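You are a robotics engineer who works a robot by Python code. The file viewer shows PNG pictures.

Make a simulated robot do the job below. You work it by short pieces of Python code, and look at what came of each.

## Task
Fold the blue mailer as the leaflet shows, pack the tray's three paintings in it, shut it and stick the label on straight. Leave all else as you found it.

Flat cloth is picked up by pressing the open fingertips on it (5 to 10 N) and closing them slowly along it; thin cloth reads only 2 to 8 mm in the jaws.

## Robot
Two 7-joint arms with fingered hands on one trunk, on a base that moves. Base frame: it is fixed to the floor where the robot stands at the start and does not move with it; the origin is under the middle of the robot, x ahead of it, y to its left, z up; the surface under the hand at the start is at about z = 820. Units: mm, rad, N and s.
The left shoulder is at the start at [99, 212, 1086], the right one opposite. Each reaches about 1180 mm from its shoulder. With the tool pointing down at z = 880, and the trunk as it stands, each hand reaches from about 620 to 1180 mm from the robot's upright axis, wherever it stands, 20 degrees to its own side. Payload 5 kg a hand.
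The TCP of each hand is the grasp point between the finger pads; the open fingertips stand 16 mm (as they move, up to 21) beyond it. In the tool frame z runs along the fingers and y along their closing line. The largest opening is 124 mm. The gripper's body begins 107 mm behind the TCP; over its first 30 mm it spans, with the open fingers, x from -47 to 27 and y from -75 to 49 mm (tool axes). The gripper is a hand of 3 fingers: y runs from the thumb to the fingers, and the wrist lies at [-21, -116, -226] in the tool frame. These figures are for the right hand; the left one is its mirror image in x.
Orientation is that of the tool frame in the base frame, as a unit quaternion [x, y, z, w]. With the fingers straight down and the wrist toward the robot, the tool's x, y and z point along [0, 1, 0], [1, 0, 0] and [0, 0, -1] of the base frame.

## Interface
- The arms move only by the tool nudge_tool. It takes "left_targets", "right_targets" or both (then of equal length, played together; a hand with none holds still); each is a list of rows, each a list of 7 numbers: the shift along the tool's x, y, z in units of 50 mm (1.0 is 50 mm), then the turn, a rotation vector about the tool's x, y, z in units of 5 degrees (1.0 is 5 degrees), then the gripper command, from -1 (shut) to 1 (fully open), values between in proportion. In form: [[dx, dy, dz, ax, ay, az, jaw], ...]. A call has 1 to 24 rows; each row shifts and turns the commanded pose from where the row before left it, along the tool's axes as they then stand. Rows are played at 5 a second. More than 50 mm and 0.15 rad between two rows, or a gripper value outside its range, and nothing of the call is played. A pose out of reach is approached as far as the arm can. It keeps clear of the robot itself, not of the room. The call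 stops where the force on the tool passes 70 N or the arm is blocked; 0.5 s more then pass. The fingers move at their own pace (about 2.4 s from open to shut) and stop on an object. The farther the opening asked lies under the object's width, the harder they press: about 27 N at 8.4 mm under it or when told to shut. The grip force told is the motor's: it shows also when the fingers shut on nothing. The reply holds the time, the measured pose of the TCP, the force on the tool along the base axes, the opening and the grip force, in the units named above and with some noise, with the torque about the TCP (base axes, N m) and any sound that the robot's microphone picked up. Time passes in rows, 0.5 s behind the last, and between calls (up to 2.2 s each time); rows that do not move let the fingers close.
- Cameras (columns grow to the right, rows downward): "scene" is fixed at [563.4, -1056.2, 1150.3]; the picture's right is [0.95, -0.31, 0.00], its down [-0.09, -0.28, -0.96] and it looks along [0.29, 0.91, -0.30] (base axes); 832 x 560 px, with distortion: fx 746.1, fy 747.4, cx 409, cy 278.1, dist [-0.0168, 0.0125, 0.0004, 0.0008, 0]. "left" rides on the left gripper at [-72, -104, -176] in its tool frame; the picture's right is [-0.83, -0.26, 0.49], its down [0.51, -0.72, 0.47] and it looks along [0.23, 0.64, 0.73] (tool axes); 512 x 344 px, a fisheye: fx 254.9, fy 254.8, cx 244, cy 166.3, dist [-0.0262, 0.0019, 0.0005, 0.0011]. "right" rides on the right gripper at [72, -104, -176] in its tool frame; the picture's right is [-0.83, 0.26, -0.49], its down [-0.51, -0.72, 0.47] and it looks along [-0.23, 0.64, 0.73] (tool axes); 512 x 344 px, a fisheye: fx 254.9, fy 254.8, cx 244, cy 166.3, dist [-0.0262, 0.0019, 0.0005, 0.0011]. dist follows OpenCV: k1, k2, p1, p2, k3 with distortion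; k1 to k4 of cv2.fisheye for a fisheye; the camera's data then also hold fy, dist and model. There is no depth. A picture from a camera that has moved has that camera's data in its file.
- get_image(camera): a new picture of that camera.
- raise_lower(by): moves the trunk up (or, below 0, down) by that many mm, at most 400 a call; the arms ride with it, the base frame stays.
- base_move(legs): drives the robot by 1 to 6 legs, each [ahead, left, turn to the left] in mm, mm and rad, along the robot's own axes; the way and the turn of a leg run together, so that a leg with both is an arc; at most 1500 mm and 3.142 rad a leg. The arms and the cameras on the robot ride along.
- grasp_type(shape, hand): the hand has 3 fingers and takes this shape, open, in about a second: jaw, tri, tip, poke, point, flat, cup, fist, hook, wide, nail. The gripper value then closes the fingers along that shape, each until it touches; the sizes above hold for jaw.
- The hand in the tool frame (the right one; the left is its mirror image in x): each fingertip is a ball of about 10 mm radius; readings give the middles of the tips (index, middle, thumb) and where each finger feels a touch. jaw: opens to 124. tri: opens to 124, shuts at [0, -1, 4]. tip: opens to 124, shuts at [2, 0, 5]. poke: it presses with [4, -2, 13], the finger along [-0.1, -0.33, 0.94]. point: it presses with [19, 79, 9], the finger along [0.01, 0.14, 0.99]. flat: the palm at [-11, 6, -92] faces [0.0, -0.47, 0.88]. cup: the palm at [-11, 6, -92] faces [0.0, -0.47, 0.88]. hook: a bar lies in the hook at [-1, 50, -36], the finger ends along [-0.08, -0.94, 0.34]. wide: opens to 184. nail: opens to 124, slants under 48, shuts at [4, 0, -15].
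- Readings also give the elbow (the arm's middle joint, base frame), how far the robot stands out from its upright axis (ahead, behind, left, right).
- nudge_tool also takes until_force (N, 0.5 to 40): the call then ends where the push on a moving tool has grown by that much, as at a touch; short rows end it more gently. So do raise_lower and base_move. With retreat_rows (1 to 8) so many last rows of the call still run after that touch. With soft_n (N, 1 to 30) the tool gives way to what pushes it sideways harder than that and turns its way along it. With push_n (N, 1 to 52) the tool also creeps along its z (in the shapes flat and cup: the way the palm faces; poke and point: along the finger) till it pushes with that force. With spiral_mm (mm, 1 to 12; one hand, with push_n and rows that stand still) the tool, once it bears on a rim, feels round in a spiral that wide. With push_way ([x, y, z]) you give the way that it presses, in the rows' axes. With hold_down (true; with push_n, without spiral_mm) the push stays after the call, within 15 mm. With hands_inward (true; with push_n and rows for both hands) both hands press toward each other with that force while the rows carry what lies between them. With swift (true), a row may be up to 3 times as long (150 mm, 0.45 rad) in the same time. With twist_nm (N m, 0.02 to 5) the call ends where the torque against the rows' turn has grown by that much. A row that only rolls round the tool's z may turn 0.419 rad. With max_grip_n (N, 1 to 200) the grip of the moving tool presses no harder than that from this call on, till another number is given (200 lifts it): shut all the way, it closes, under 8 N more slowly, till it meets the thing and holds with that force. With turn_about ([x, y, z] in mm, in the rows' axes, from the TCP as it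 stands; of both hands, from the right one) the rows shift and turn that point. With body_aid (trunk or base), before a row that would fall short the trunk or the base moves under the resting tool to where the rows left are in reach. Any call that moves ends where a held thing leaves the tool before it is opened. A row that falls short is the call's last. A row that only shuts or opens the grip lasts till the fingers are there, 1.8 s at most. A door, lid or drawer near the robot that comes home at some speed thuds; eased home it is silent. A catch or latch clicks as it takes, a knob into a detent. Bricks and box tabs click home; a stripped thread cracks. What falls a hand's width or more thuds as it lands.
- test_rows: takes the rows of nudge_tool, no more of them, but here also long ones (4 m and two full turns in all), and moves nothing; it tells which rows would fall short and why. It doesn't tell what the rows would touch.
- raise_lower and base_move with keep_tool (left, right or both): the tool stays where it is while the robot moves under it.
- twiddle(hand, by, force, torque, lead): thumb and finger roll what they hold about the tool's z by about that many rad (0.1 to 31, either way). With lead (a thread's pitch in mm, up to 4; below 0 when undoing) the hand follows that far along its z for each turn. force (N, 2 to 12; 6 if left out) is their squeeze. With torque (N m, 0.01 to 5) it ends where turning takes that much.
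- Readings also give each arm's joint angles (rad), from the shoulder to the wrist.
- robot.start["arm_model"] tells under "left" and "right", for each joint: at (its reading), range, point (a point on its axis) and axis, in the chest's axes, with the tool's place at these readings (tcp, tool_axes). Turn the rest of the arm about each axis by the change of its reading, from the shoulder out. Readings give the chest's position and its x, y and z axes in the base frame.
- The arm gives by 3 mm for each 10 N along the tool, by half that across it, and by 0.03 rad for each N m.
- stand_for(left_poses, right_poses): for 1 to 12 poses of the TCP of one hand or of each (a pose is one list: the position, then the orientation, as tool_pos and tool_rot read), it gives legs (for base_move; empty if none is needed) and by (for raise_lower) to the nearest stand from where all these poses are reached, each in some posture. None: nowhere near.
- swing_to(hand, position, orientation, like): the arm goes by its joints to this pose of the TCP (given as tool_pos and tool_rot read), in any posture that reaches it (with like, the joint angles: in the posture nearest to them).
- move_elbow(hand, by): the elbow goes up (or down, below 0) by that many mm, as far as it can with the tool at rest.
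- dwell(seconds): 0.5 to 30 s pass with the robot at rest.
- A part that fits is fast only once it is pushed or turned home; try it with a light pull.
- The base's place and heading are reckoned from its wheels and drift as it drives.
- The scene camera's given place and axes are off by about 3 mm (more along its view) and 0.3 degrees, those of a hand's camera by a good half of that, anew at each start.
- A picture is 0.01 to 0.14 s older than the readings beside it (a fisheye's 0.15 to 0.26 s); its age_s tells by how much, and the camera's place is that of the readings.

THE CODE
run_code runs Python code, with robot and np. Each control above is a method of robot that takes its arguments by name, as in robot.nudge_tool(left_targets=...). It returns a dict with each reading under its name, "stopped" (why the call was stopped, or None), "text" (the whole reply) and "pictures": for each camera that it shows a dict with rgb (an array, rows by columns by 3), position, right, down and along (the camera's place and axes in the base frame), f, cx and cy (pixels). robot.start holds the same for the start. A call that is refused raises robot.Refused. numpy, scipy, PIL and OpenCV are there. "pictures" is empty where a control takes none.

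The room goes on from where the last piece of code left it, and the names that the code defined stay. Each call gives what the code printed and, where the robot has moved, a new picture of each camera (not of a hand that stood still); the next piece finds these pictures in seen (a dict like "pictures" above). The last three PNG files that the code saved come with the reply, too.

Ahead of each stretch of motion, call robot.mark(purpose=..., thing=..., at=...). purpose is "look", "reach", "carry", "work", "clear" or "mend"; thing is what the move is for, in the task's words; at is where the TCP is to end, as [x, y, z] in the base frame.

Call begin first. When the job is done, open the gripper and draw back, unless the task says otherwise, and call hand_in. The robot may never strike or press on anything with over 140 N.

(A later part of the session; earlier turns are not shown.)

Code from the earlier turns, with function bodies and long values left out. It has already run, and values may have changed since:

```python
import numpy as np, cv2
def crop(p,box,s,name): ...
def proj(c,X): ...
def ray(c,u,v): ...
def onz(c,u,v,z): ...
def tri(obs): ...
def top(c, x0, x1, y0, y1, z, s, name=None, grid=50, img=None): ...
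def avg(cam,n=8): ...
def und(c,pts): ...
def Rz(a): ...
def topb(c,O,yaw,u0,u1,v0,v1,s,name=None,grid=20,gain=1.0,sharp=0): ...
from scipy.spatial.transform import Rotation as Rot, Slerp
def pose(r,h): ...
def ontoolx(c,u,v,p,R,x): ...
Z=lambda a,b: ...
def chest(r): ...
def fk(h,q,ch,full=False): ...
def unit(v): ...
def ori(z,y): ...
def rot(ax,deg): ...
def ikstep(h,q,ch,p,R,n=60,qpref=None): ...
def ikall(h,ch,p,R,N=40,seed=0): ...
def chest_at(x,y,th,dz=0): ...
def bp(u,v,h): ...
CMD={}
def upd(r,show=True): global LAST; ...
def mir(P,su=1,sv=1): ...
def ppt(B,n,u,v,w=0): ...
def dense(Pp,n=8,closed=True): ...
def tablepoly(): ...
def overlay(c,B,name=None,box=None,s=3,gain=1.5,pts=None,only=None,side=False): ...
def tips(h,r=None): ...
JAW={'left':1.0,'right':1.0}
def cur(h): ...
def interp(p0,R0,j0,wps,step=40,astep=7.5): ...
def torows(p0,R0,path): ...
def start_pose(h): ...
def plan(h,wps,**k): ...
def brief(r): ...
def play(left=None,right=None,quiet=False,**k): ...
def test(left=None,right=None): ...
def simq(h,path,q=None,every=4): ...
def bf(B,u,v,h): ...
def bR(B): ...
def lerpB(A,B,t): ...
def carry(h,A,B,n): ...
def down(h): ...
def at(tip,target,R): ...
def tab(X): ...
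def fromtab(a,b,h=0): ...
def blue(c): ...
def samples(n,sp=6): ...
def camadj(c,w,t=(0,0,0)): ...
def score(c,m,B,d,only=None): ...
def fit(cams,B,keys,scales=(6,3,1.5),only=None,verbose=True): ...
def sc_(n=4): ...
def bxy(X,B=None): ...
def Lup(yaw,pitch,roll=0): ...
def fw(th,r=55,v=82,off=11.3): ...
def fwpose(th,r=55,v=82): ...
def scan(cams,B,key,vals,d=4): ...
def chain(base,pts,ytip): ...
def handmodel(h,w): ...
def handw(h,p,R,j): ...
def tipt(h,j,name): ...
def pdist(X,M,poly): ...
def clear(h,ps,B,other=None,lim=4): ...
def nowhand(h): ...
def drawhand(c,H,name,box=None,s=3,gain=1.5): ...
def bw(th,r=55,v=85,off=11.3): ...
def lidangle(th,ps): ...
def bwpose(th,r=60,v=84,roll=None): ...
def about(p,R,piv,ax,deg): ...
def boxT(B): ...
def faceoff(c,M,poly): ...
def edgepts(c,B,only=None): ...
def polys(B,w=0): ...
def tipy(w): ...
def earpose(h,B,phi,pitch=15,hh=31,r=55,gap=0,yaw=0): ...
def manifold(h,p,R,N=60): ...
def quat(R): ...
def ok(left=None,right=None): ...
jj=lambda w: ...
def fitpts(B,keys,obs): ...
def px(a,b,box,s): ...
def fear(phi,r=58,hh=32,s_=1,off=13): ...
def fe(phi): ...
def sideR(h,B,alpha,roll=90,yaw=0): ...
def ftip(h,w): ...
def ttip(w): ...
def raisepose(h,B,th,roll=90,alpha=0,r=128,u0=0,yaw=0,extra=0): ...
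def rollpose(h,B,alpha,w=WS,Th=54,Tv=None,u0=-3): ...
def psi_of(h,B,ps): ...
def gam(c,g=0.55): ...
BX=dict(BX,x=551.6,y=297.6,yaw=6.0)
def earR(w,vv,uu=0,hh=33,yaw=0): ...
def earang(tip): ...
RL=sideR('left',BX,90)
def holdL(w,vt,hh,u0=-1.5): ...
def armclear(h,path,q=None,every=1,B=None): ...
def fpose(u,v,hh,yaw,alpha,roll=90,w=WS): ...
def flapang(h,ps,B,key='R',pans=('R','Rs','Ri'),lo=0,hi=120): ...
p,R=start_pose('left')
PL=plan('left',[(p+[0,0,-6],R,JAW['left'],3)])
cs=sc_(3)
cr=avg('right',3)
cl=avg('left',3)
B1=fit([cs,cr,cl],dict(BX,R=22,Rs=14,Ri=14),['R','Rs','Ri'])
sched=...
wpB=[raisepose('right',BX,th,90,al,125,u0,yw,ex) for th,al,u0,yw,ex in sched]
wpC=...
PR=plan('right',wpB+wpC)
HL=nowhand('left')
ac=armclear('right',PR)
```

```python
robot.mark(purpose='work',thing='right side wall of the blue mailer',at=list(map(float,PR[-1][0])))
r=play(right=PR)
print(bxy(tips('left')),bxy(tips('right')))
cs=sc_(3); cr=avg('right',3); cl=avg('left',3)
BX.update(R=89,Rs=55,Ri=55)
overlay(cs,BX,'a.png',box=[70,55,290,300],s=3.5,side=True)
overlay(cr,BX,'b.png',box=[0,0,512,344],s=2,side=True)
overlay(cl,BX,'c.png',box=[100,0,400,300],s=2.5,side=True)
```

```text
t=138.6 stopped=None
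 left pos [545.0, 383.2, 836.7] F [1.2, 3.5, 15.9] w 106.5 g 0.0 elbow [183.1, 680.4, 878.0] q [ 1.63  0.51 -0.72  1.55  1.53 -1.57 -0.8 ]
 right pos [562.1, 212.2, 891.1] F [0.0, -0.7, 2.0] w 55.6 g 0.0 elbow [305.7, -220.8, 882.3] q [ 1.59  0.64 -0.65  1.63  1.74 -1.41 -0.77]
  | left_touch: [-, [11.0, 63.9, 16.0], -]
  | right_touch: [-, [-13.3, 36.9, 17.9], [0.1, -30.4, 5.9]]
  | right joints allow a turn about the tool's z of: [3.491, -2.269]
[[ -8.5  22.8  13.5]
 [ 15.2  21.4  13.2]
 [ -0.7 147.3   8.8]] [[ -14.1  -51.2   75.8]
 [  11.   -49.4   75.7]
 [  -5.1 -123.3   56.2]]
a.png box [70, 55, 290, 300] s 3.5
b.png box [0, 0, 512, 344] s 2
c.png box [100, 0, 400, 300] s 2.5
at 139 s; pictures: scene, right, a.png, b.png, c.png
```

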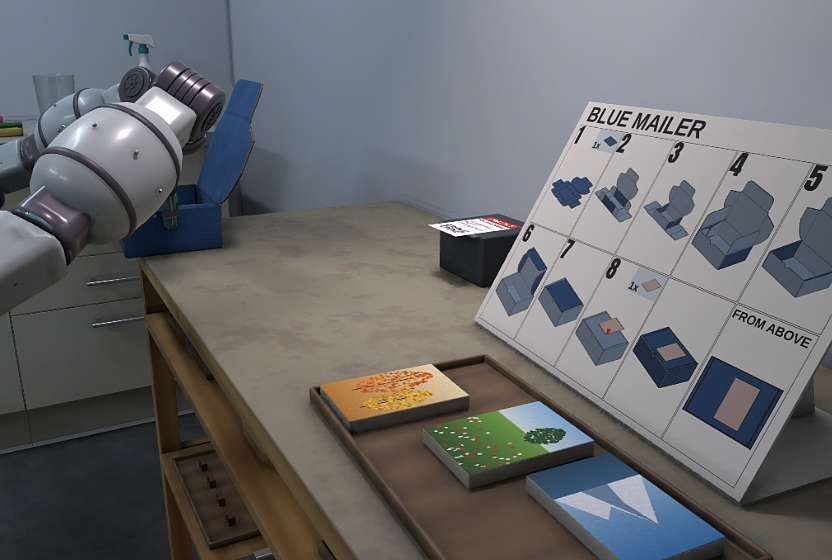

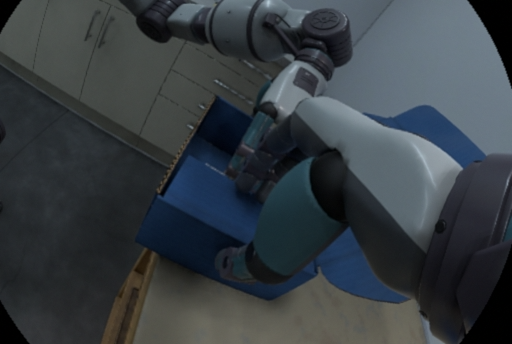

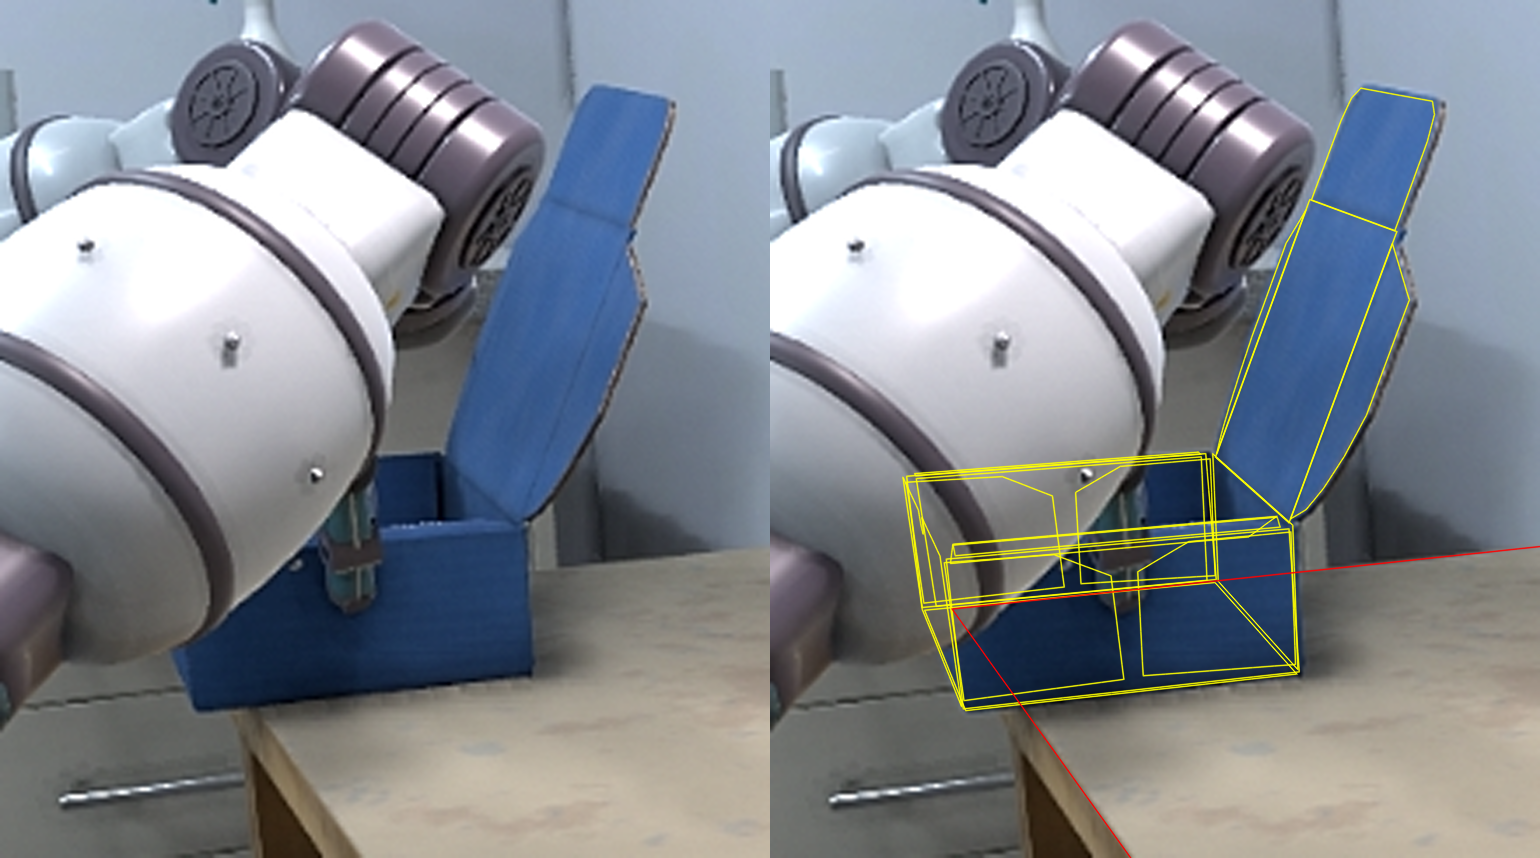

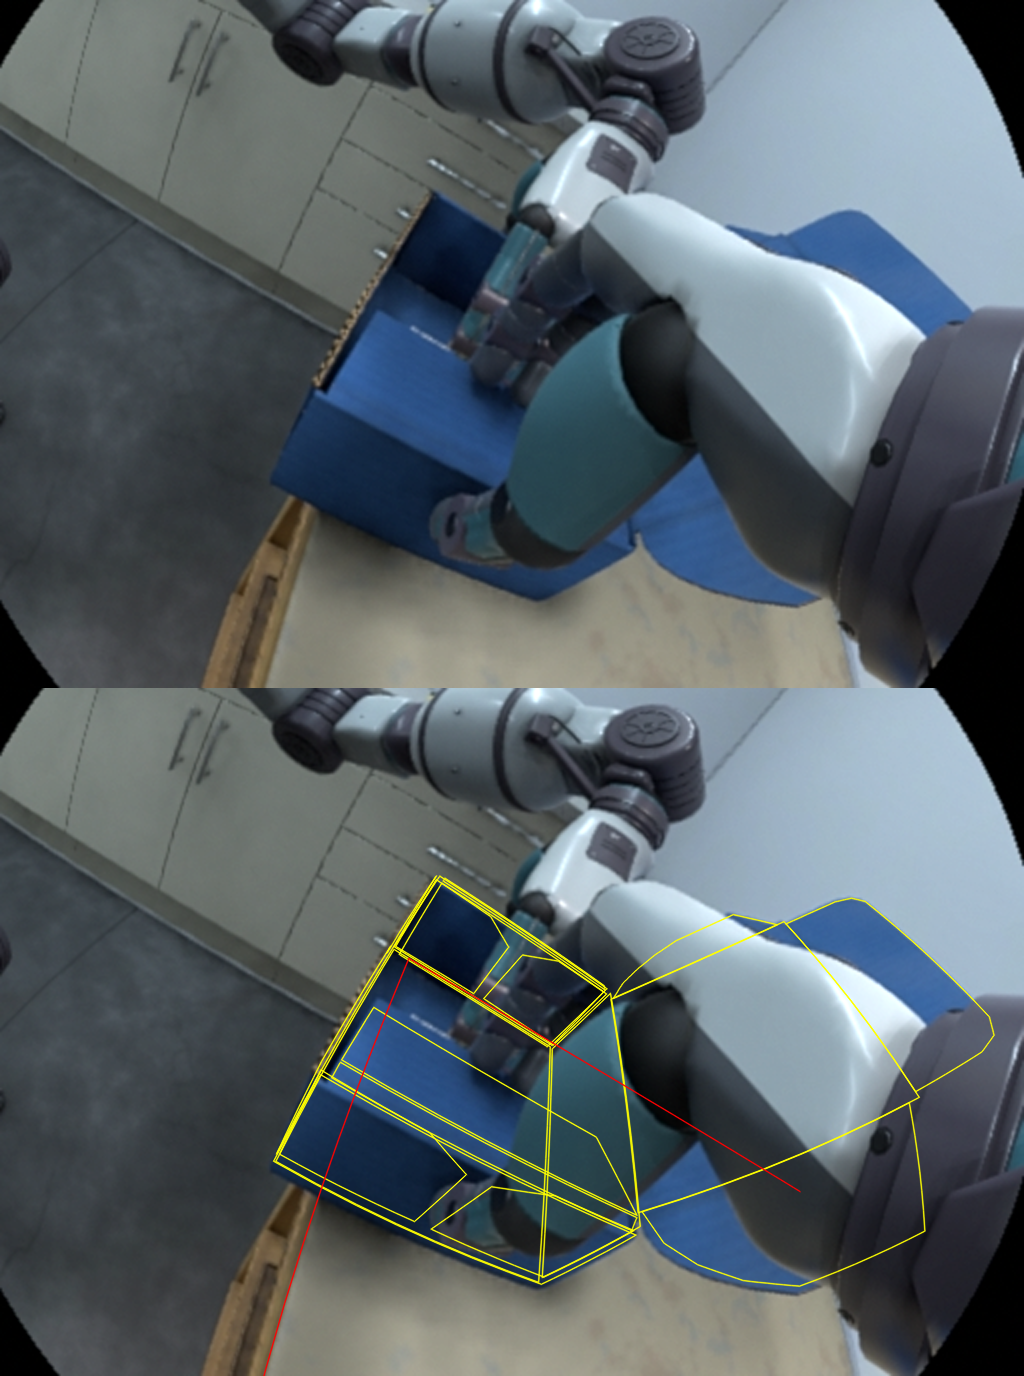

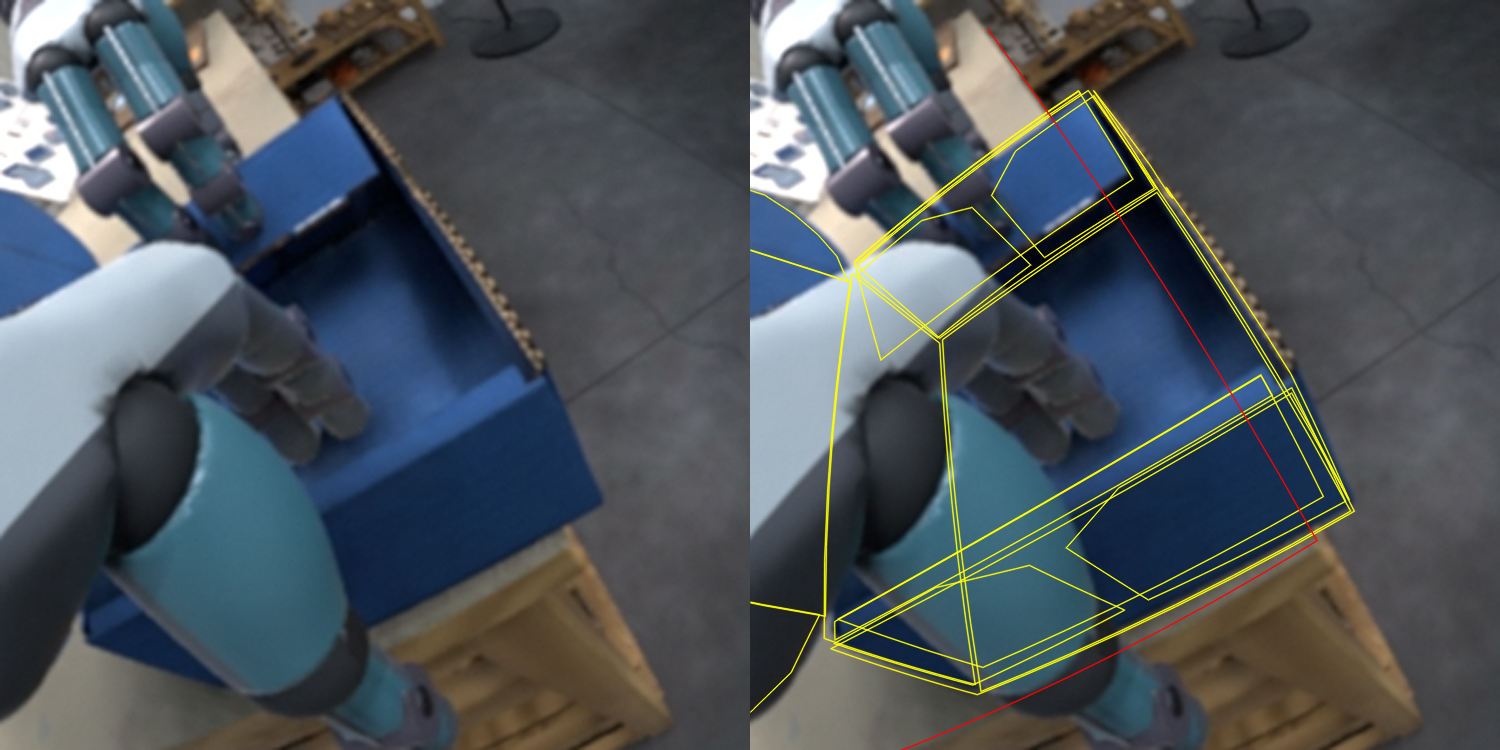

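```python
B1=fit([cs,cr,cl],BX,['x','y','yaw','D'])
BX.update(x=B1['x']*0.5+BX['x']*0.5,y=B1['y']*0.5+BX['y']*0.5,yaw=B1['yaw']*0.5+BX['yaw']*0.5)
S_=[(77,53,54),(80,50,50),(82,47,46),(84,43,42),(86,39,38),(88,34,34),(89,29,31),(90,24,28),(90,19,27)]
PR=plan('right',[rollpose('right',BX,a,w,Th,122) for a,w,Th in S_]); PR+=[PR[-1]]
print(len(PR),ok(right=PR),[clear('right',ps,dict(BX,Rs=90,Ri=90),nowhand('left'),lim=0) for ps in PR[-2:]])
robot.mark(purpose='work',thing='right inner wall of the blue mailer',at=list(map(float,PR[-1][0])))
r=play(right=PR)
print(bxy(tips('left')),bxy(tips('right')))
cr=avg('right',3); cl=avg('left',3)
BX.update(R=89.5,Rs=84,Ri=84)
overlay(cr,BX,'b.png',box=[80,40,400,330],s=2.5,side=True)
overlay(cl,BX,'c.png',box=[120,0,380,240],s=3,side=True)
```

```text
{'x': 557.6, 'y': 295.8, 'yaw': 7.6, 'D': -22.1} score 389
10 True [[], []]
t=141.2 stopped=None
 left pos [544.4, 383.4, 837.1] F [2.1, 2.2, 16.1] w 106.7 g 0.0 elbow [182.2, 676.9, 874.0] q [ 1.63  0.51 -0.72  1.55  1.52 -1.57 -0.8 ]
 right pos [565.9, 195.1, 861.4] F [0.5, -2.8, 18.1] w 26.0 g 24.1 elbow [324.2, -213.3, 909.6] q [ 1.68  0.64 -0.78  1.63  1.59 -1.53 -0.71]
  | left_touch: [-, [10.4, 65.1, 15.2], -]
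  | right_touch: [[8.8, 12.6, 5.2], [-15.6, 12.0, 4.9], [0.3, -10.6, 1.6]]
  | right joints allow a turn about the tool's z of: [3.491, -2.443]
[[ -9.2  25.   13.8]
 [ 15.1  23.7  13.9]
 [ -1.4 149.5   9.3]] [[ -11.6  -84.7   37.3]
 [  12.3  -82.8   37.4]
 [  -5.1 -120.6   40. ]]
b.png box [80, 40, 400, 330] s 2.5
c.png box [120, 0, 380, 240] s 3
at 141 s; pictures: scene, right, b.png, c.png
```

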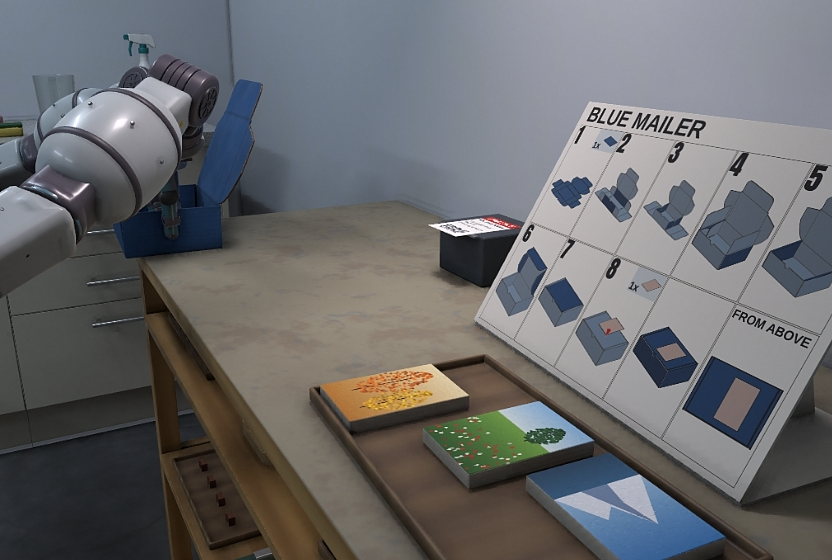

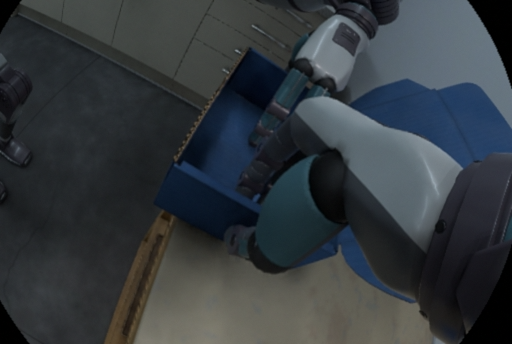

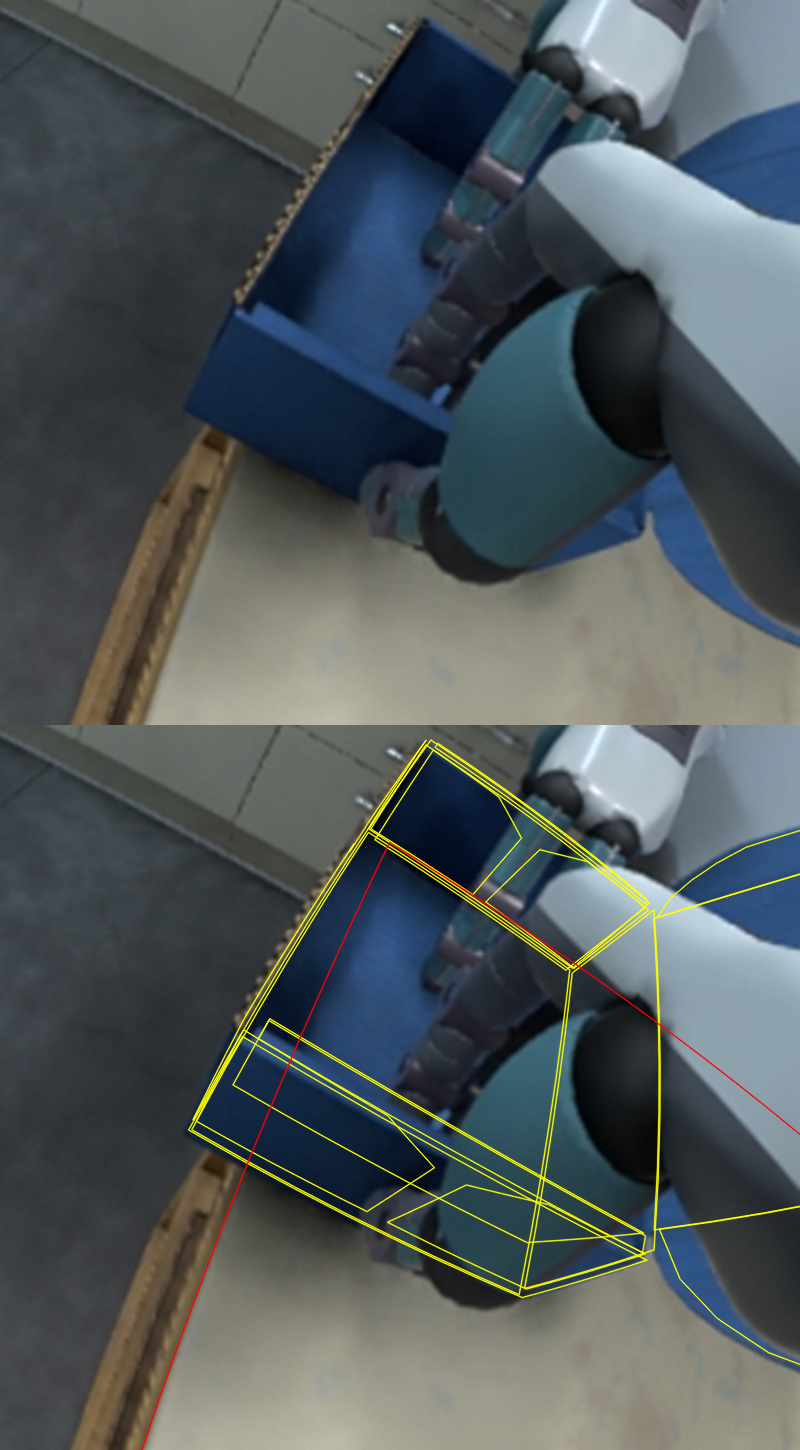

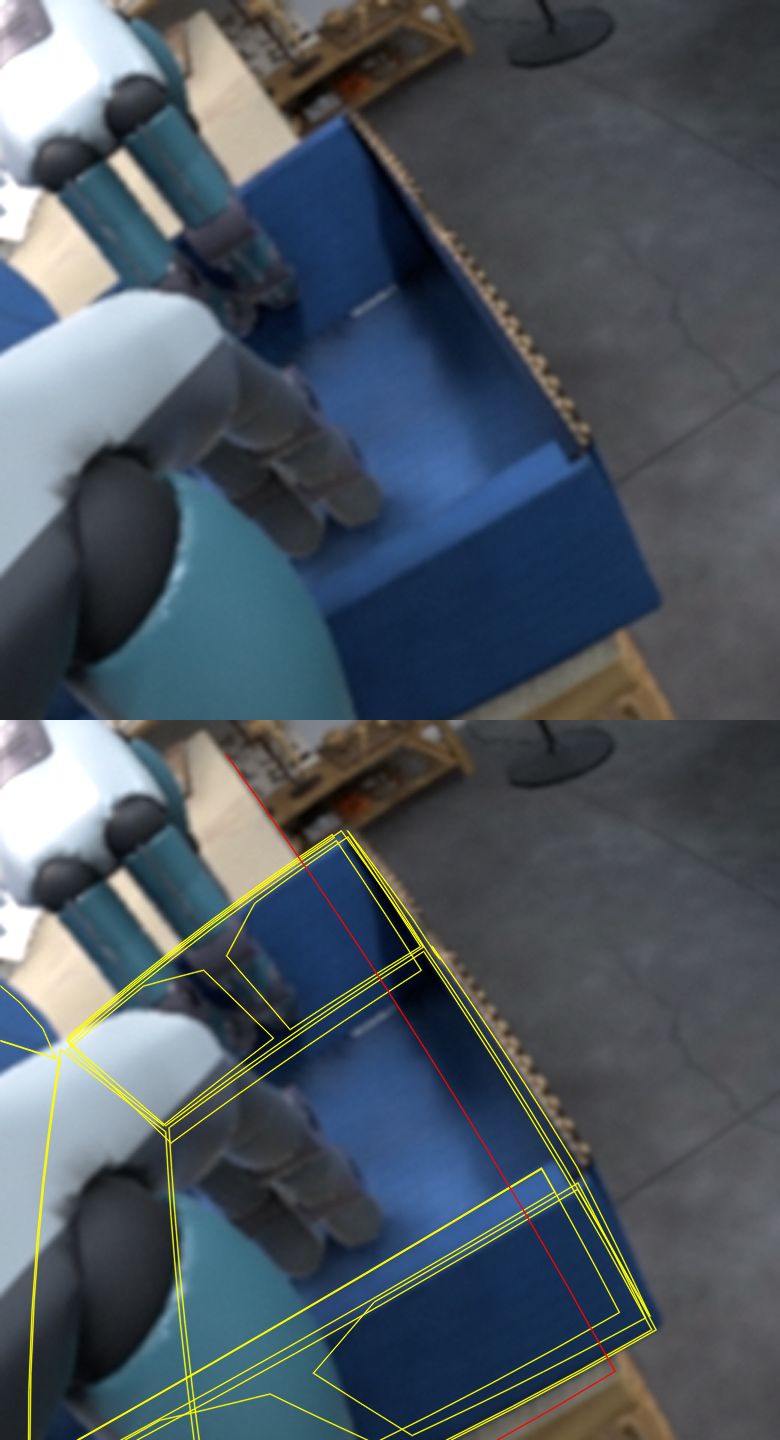

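```python
CMD.pop('right',None)
print(JAW['right'], cur('right')[0]-PR[-1][0])
# true commanded pose is PR[-1] unless the controller reset it; go from the commanded pose
CMD['right']=PR[-1][:2]
p,R=cur('right'); piv=tips('right'); piv=(piv[:2].mean(0)+piv[2])/2
pl_=R.T@(piv-p)
R90=sideR('right',BX,90); R77=sideR('right',BX,77)
P=plan('right',[(at(pl_,piv,R90),R90,-1,5),(at(pl_,piv+[0,0,1],sideR('right',BX,86)),sideR('right',BX,86),-1),(at(pl_,piv+[0,0,1.5],sideR('right',BX,82)),sideR('right',BX,82),-1),(at(pl_,piv+[0,0,2],R77),R77,-1)])
P+=[P[-1]]
print(len(P),ok(right=P),bxy(piv),[np.round(x,2) for x in torows(*start_pose('right'),P)])
```

```text
-0.7934782608695652 [-1.16 -0.58  9.65]
6 True [  -2.4 -102.2   38.7] [array([ 0.01, -0.  , -0.1 ,  0.  ,  0.  ,  0.  , -0.9 ]), array([ 0.01, -0.  , -0.1 ,  0.  ,  0.  ,  0.  , -1.  ]), array([ 0.  , -0.  , -0.02, -0.8 ,  0.  , -0.  , -1.  ]), array([ 0.  , -0.  , -0.01, -0.8 ,  0.  ,  0.  , -1.  ]), array([-0.  , -0.  , -0.01, -1.  ,  0.  , -0.  , -1.  ]), array([ 0.,  0.,  0.,  0.,  0.,  0., -1.])]
at 141 s; pictures: scene
```

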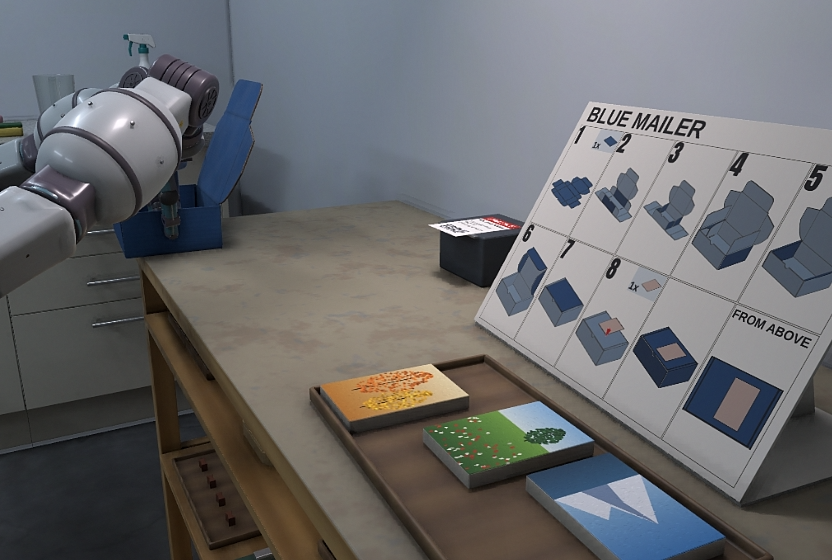

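```python
robot.mark(purpose='work',thing='right inner wall of the blue mailer',at=list(map(float,P[-1][0])))
r=play(right=P)
print(bxy(tips('left')),bxy(tips('right')))
cr=avg('right',3); cl=avg('left',3)
crop(cl,(170,20,330,150),6,'c.png'); crop(cr,(130,120,300,290),5,'b.png')
```

```text
t=142.9 stopped=None
 left pos [545.1, 382.3, 835.7] F [0.5, 3.1, 15.8] w 105.9 g 0.0 elbow [184.4, 677.3, 877.9] q [ 1.63  0.51 -0.72  1.55  1.53 -1.57 -0.8 ]
 right pos [565.7, 194.3, 864.3] F [1.5, -5.2, 0.6] w 20.7 g 27.1 elbow [302.5, -231.8, 885.0] q [ 1.58  0.67 -0.68  1.62  1.72 -1.43 -0.8 ]
  | left_touch: [-, [11.2, 64.1, 16.1], -]
  | right_touch: [[9.4, 11.6, 5.2], [-15.1, 10.2, 3.9], [-0.1, -8.3, 2.4]]
  | right joints allow a turn about the tool's z of: [3.491, -2.269]
[[ -8.9  23.8  12.4]
 [ 13.9  22.9  12.3]
 [ -0.6 148.3   7.9]] [[ -13.9  -84.8   43.5]
 [  10.6  -84.6   45.2]
 [  -4.2 -118.    38.5]]
at 143 s; pictures: scene, right, c.png, b.png
```

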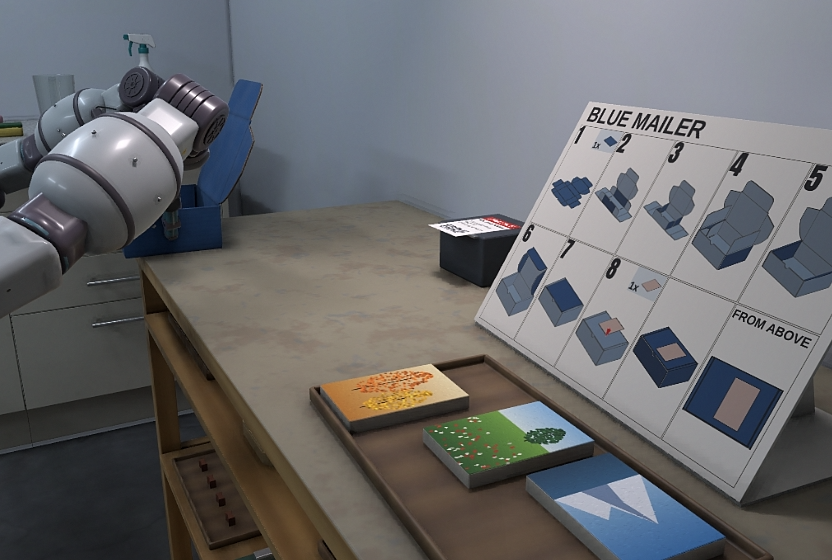

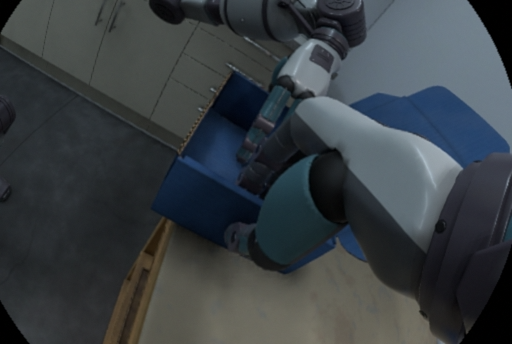

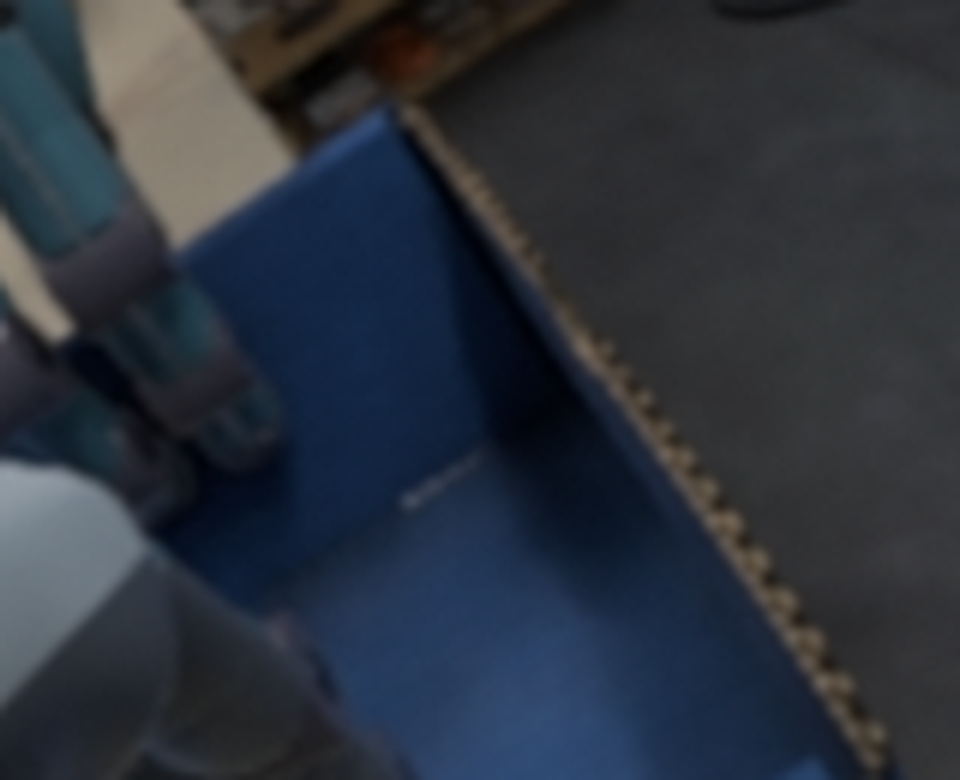

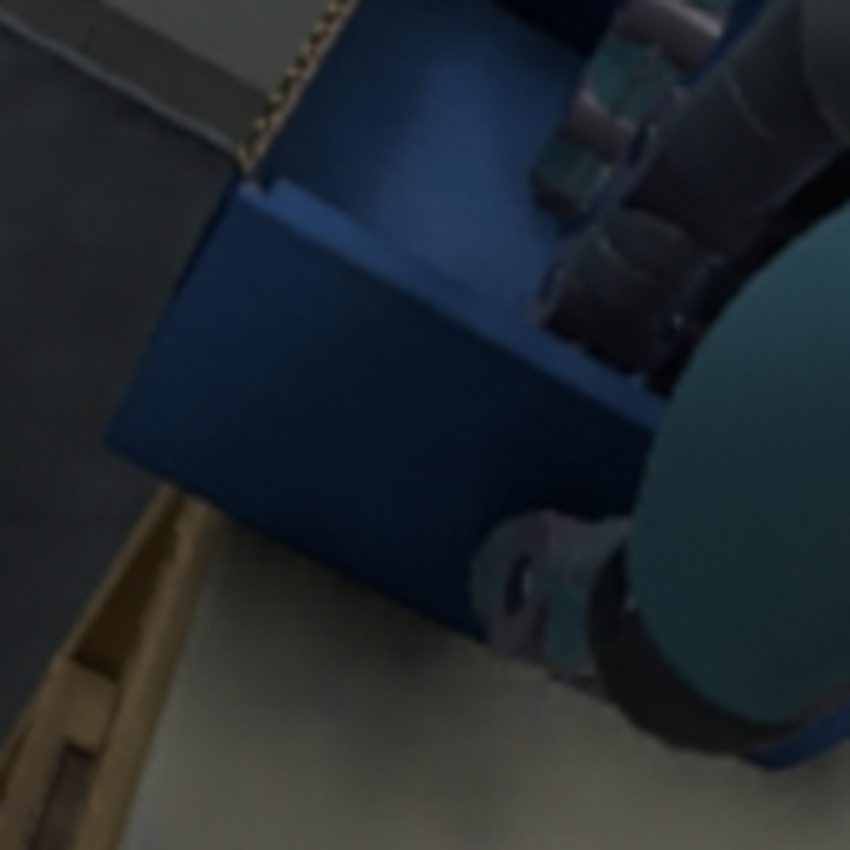

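```python
p,R=start_pose('right'); pv=p+R@pl_
v3=bR(BX)[:,1]
R71=sideR('right',BX,71); R74=sideR('right',BX,74)
P=plan('right',[(at(pl_,pv-3*v3+[0,0,0.7],R74),R74,-1),(at(pl_,pv-6*v3+[0,0,1.5],R71),R71,-1)]); P+=[P[-1]]
robot.mark(purpose='work',thing='right inner wall of the blue mailer',at=list(map(float,P[-1][0])))
r=play(right=P)
print(bxy(tips('left')),bxy(tips('right')))
cr=avg('right',3); cl=avg('left',3)
crop(cl,(170,20,330,150),6,'c.png'); crop(cr,(130,120,300,290),5,'b.png')
```

```text
t=143.9 stopped=None
 left pos [545.0, 382.8, 835.4] F [0.9, 2.2, 17.0] w 106.2 g 0.1 elbow [184.4, 677.3, 877.9] q [ 1.63  0.51 -0.72  1.55  1.53 -1.57 -0.8 ]
 right pos [566.4, 190.3, 863.7] F [-0.7, 3.1, -0.2] w 19.7 g 26.9 elbow [290.6, -239.8, 867.7] q [ 1.52  0.68 -0.62  1.62  1.78 -1.38 -0.85]
  | left_touch: [-, [11.7, 65.3, 15.5], -]
  | right_touch: [[8.8, 11.4, 4.7], [-15.5, 13.3, 3.9], [-0.8, -6.3, 4.2]]
  | right joints allow a turn about the tool's z of: [3.491, -2.269]
[[ -9.1  24.3  12.2]
 [ 14.4  22.9  13.7]
 [ -0.5 148.8   7.5]] [[ -11.5  -88.1   44.6]
 [  11.6  -87.9   46.2]
 [  -4.3 -119.9   37.9]]
at 144 s; pictures: scene, right, c.png, b.png
```

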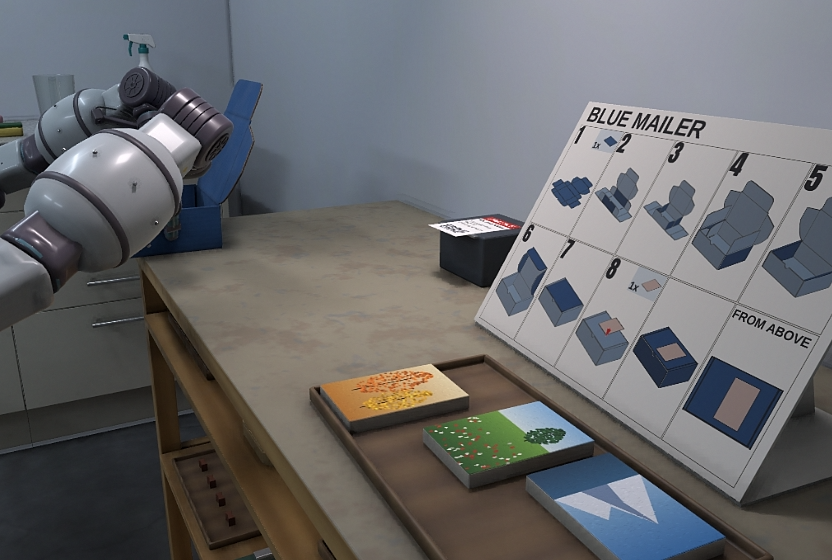

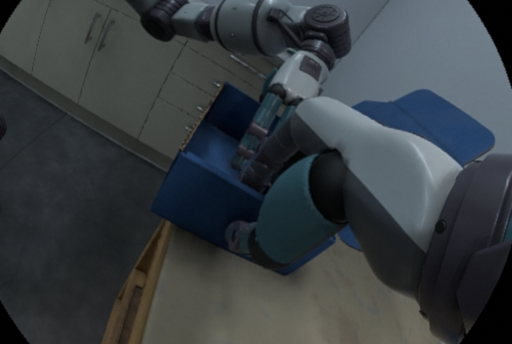

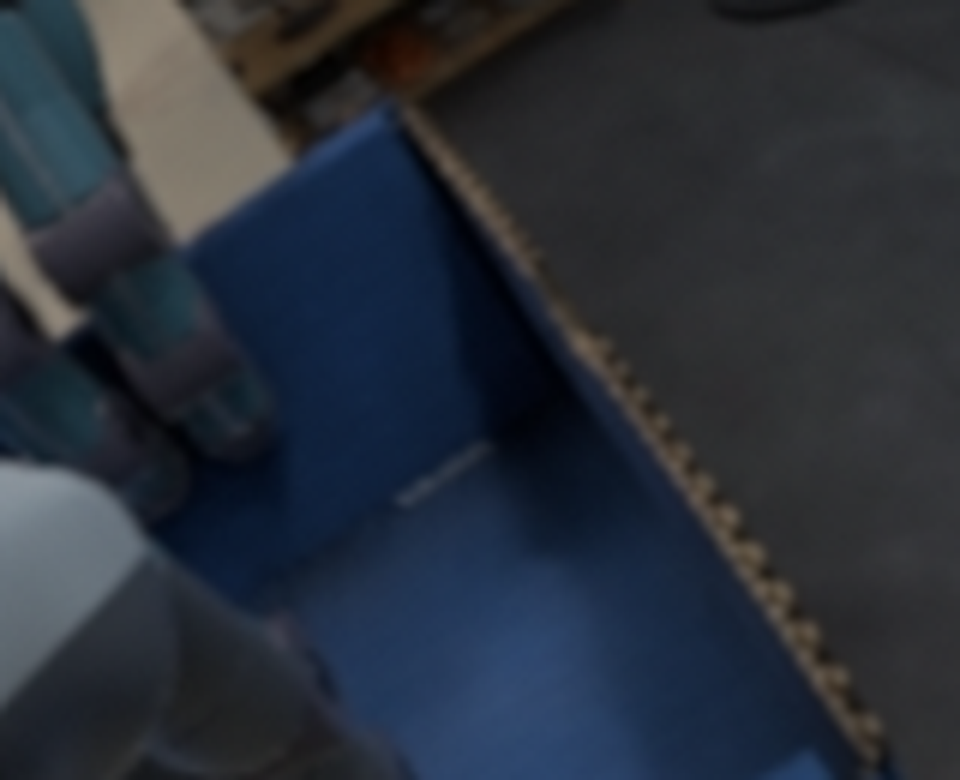

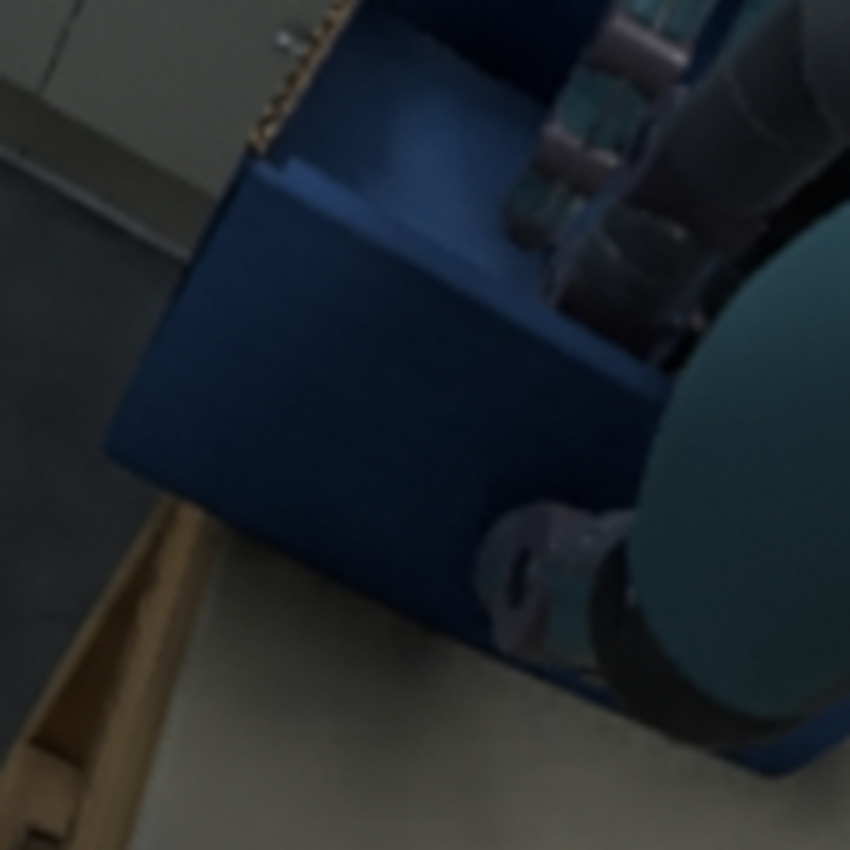

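```python
p,R=start_pose('right'); pv=p+R@pl_
P=plan('right',[(at(pl_,pv+1.5*v3*t+[0,0,-6*t],sideR('right',BX,71+20*t)),sideR('right',BX,71+20*t),-1) for t in (0.25,0.5,0.75,1)]); P+=[P[-1]]
robot.mark(purpose='work',thing='right inner wall of the blue mailer',at=list(map(float,P[-1][0])))
r=play(right=P)
print(bxy(tips('left')),bxy(tips('right')))
cr=avg('right',3); cl=avg('left',3)
crop(cl,(170,20,330,150),6,'c.png'); crop(cr,(130,30,330,290),4,'b.png')
```

```text
t=145.4 stopped=None
 left pos [544.8, 382.6, 835.9] F [0.1, 1.1, 15.2] w 106.5 g 0.0 elbow [184.4, 677.3, 877.9] q [ 1.63  0.51 -0.72  1.55  1.53 -1.57 -0.8 ]
 right pos [564.9, 193.0, 864.5] F [1.4, 6.1, 9.0] w 20.7 g 27.0 elbow [323.2, -212.4, 909.1] q [ 1.69  0.64 -0.78  1.63  1.59 -1.54 -0.7 ]
  | left_touch: [-, [11.4, 65.7, 16.1], -]
  | right_touch: [[7.7, 10.8, 5.3], [-16.8, 11.0, 6.8], [0.9, -9.0, 1.6]]
  | right joints allow a turn about the tool's z of: [3.491, -2.443]
[[ -9.3  24.2  12.8]
 [ 15.1  23.   13.2]
 [ -0.7 148.6   7.9]] [[ -12.8  -88.    41.2]
 [   9.8  -86.3   41.1]
 [  -5.8 -121.8   42.1]]
at 145 s; pictures: scene, right, c.png, b.png
```

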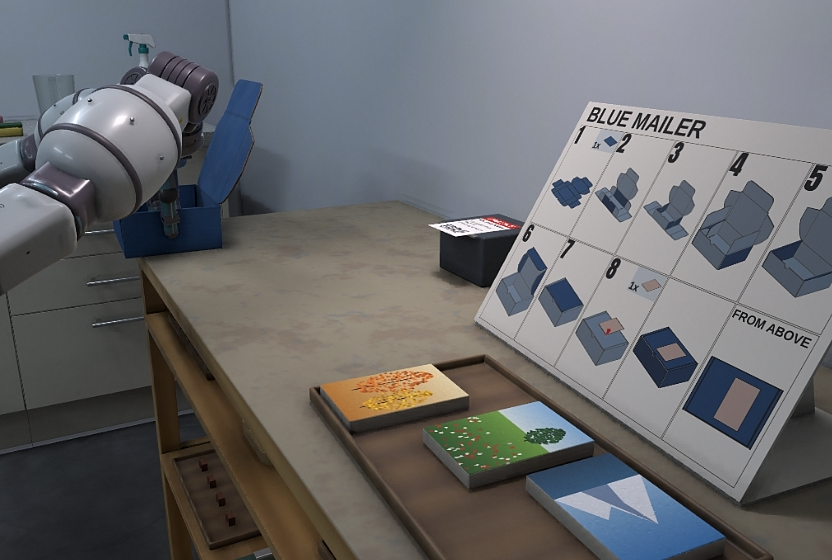

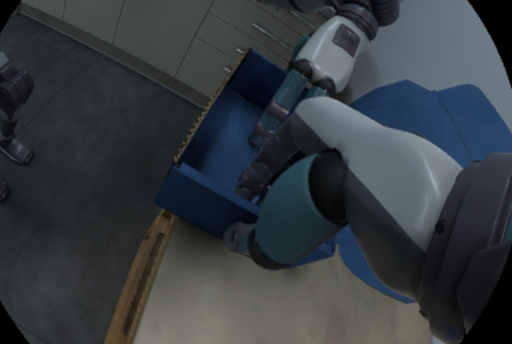

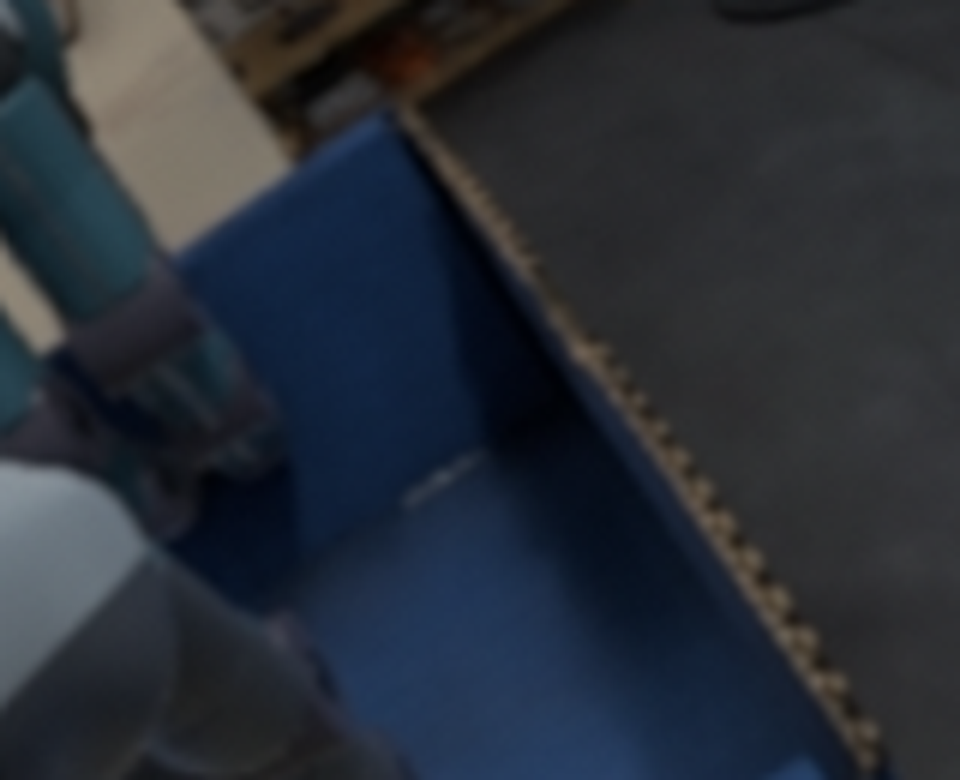

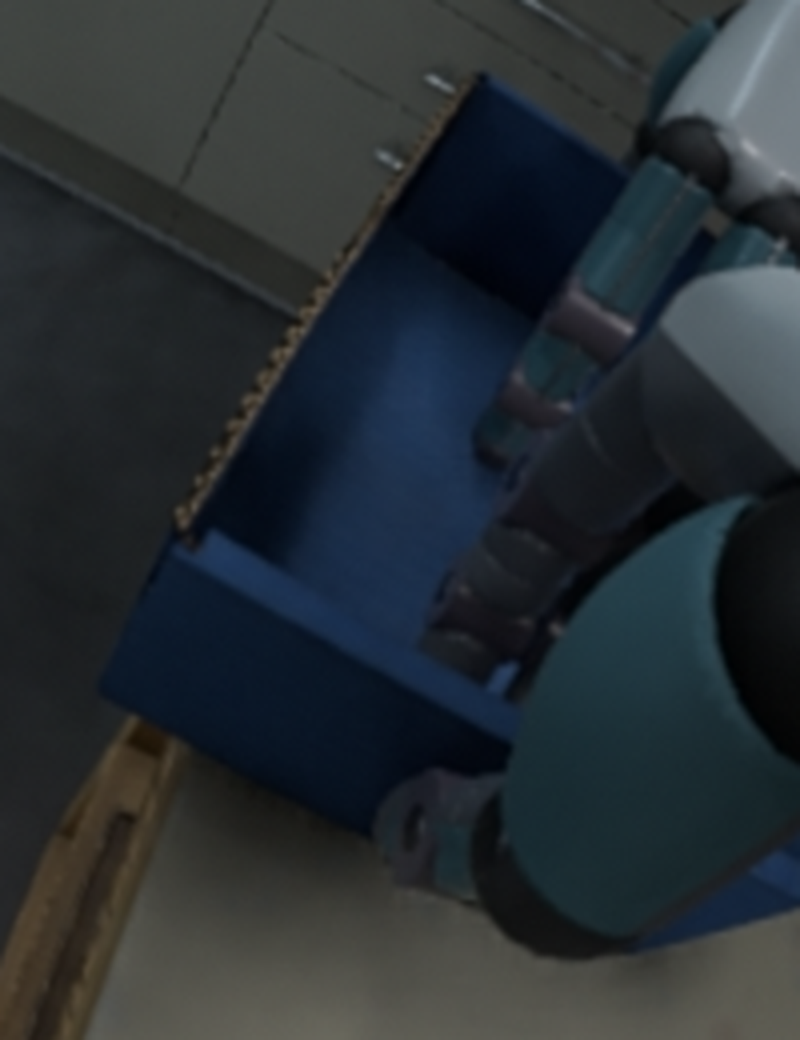

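```python
def pinchR(alpha,v,hh,j=-1,u0=-3,h='right'):
    Rr=sideR(h,BX,alpha); return (at([0,0,3.5],bf(BX,u0,v,hh),Rr),Rr,j)
wp=[pinchR(90,-100,42,jj(34)),pinchR(90,-95,40,jj(34)),pinchR(91,-94.5,33,jj(34)),pinchR(92,-94.5,26,jj(34)),pinchR(92,-94.5,20,jj(34)),pinchR(92,-97,20,jj(22)),pinchR(92,-99,20,-1),pinchR(92,-99,20,-1),pinchR(88,-100.5,21,-1),pinchR(84,-102,21.5,-1),pinchR(80,-103,22,-1),pinchR(80,-103,22,-1)]
P=plan('right',wp); print(len(P),ok(right=P), clear('right',P[5],dict(BX,Rs=90,Ri=72),nowhand('left'),lim=3))
robot.mark(purpose='mend',thing='right inner wall of the blue mailer',at=list(map(float,P[-1][0])))
r=play(right=P)
print(bxy(tips('left')),bxy(tips('right')))
cr=avg('right',3); cl=avg('left',3)
crop(cl,(170,20,330,150),6,'c.png'); crop(cr,(130,30,330,290),4,'b.png')
```

```text
12 True ['index-Ri 0', 'indextip-base 3', 'indextip-Ri -6', 'middle-Ri 1', 'middletip-Ri -6', 'thumb-FR 2', 'thumb-R -2', 'thumb-Rs 1', 'thumbtip-FR 1', 'thumbtip-R -2']
t=148.3 stopped=None
 left pos [545.3, 382.3, 836.2] F [-0.5, 4.0, 16.8] w 105.0 g 0.1 elbow [184.4, 677.3, 877.9] q [ 1.63  0.51 -0.72  1.55  1.53 -1.58 -0.8 ]
 right pos [566.5, 193.2, 844.5] F [0.3, -7.8, -2.1] w 14.6 g 26.8 elbow [302.6, -228.4, 880.6] q [ 1.59  0.67 -0.71  1.62  1.68 -1.44 -0.79]
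  | left_touch: [-, [9.9, 60.4, 16.3], -]
  | right_touch: [[7.8, 5.1, 2.1], [-15.6, 4.5, 0.8], [0.0, -3.8, 3.0]]
  | right joints allow a turn about the tool's z of: [3.491, -2.269]
[[ -8.8  23.8  12.9]
 [ 14.9  25.6  12.5]
 [ -0.2 148.3   8.4]] [[ -11.6  -91.8   22.7]
 [  11.7  -92.1   23.8]
 [  -4.  -116.    20.1]]
at 148 s; pictures: scene, right, c.png, b.png
```

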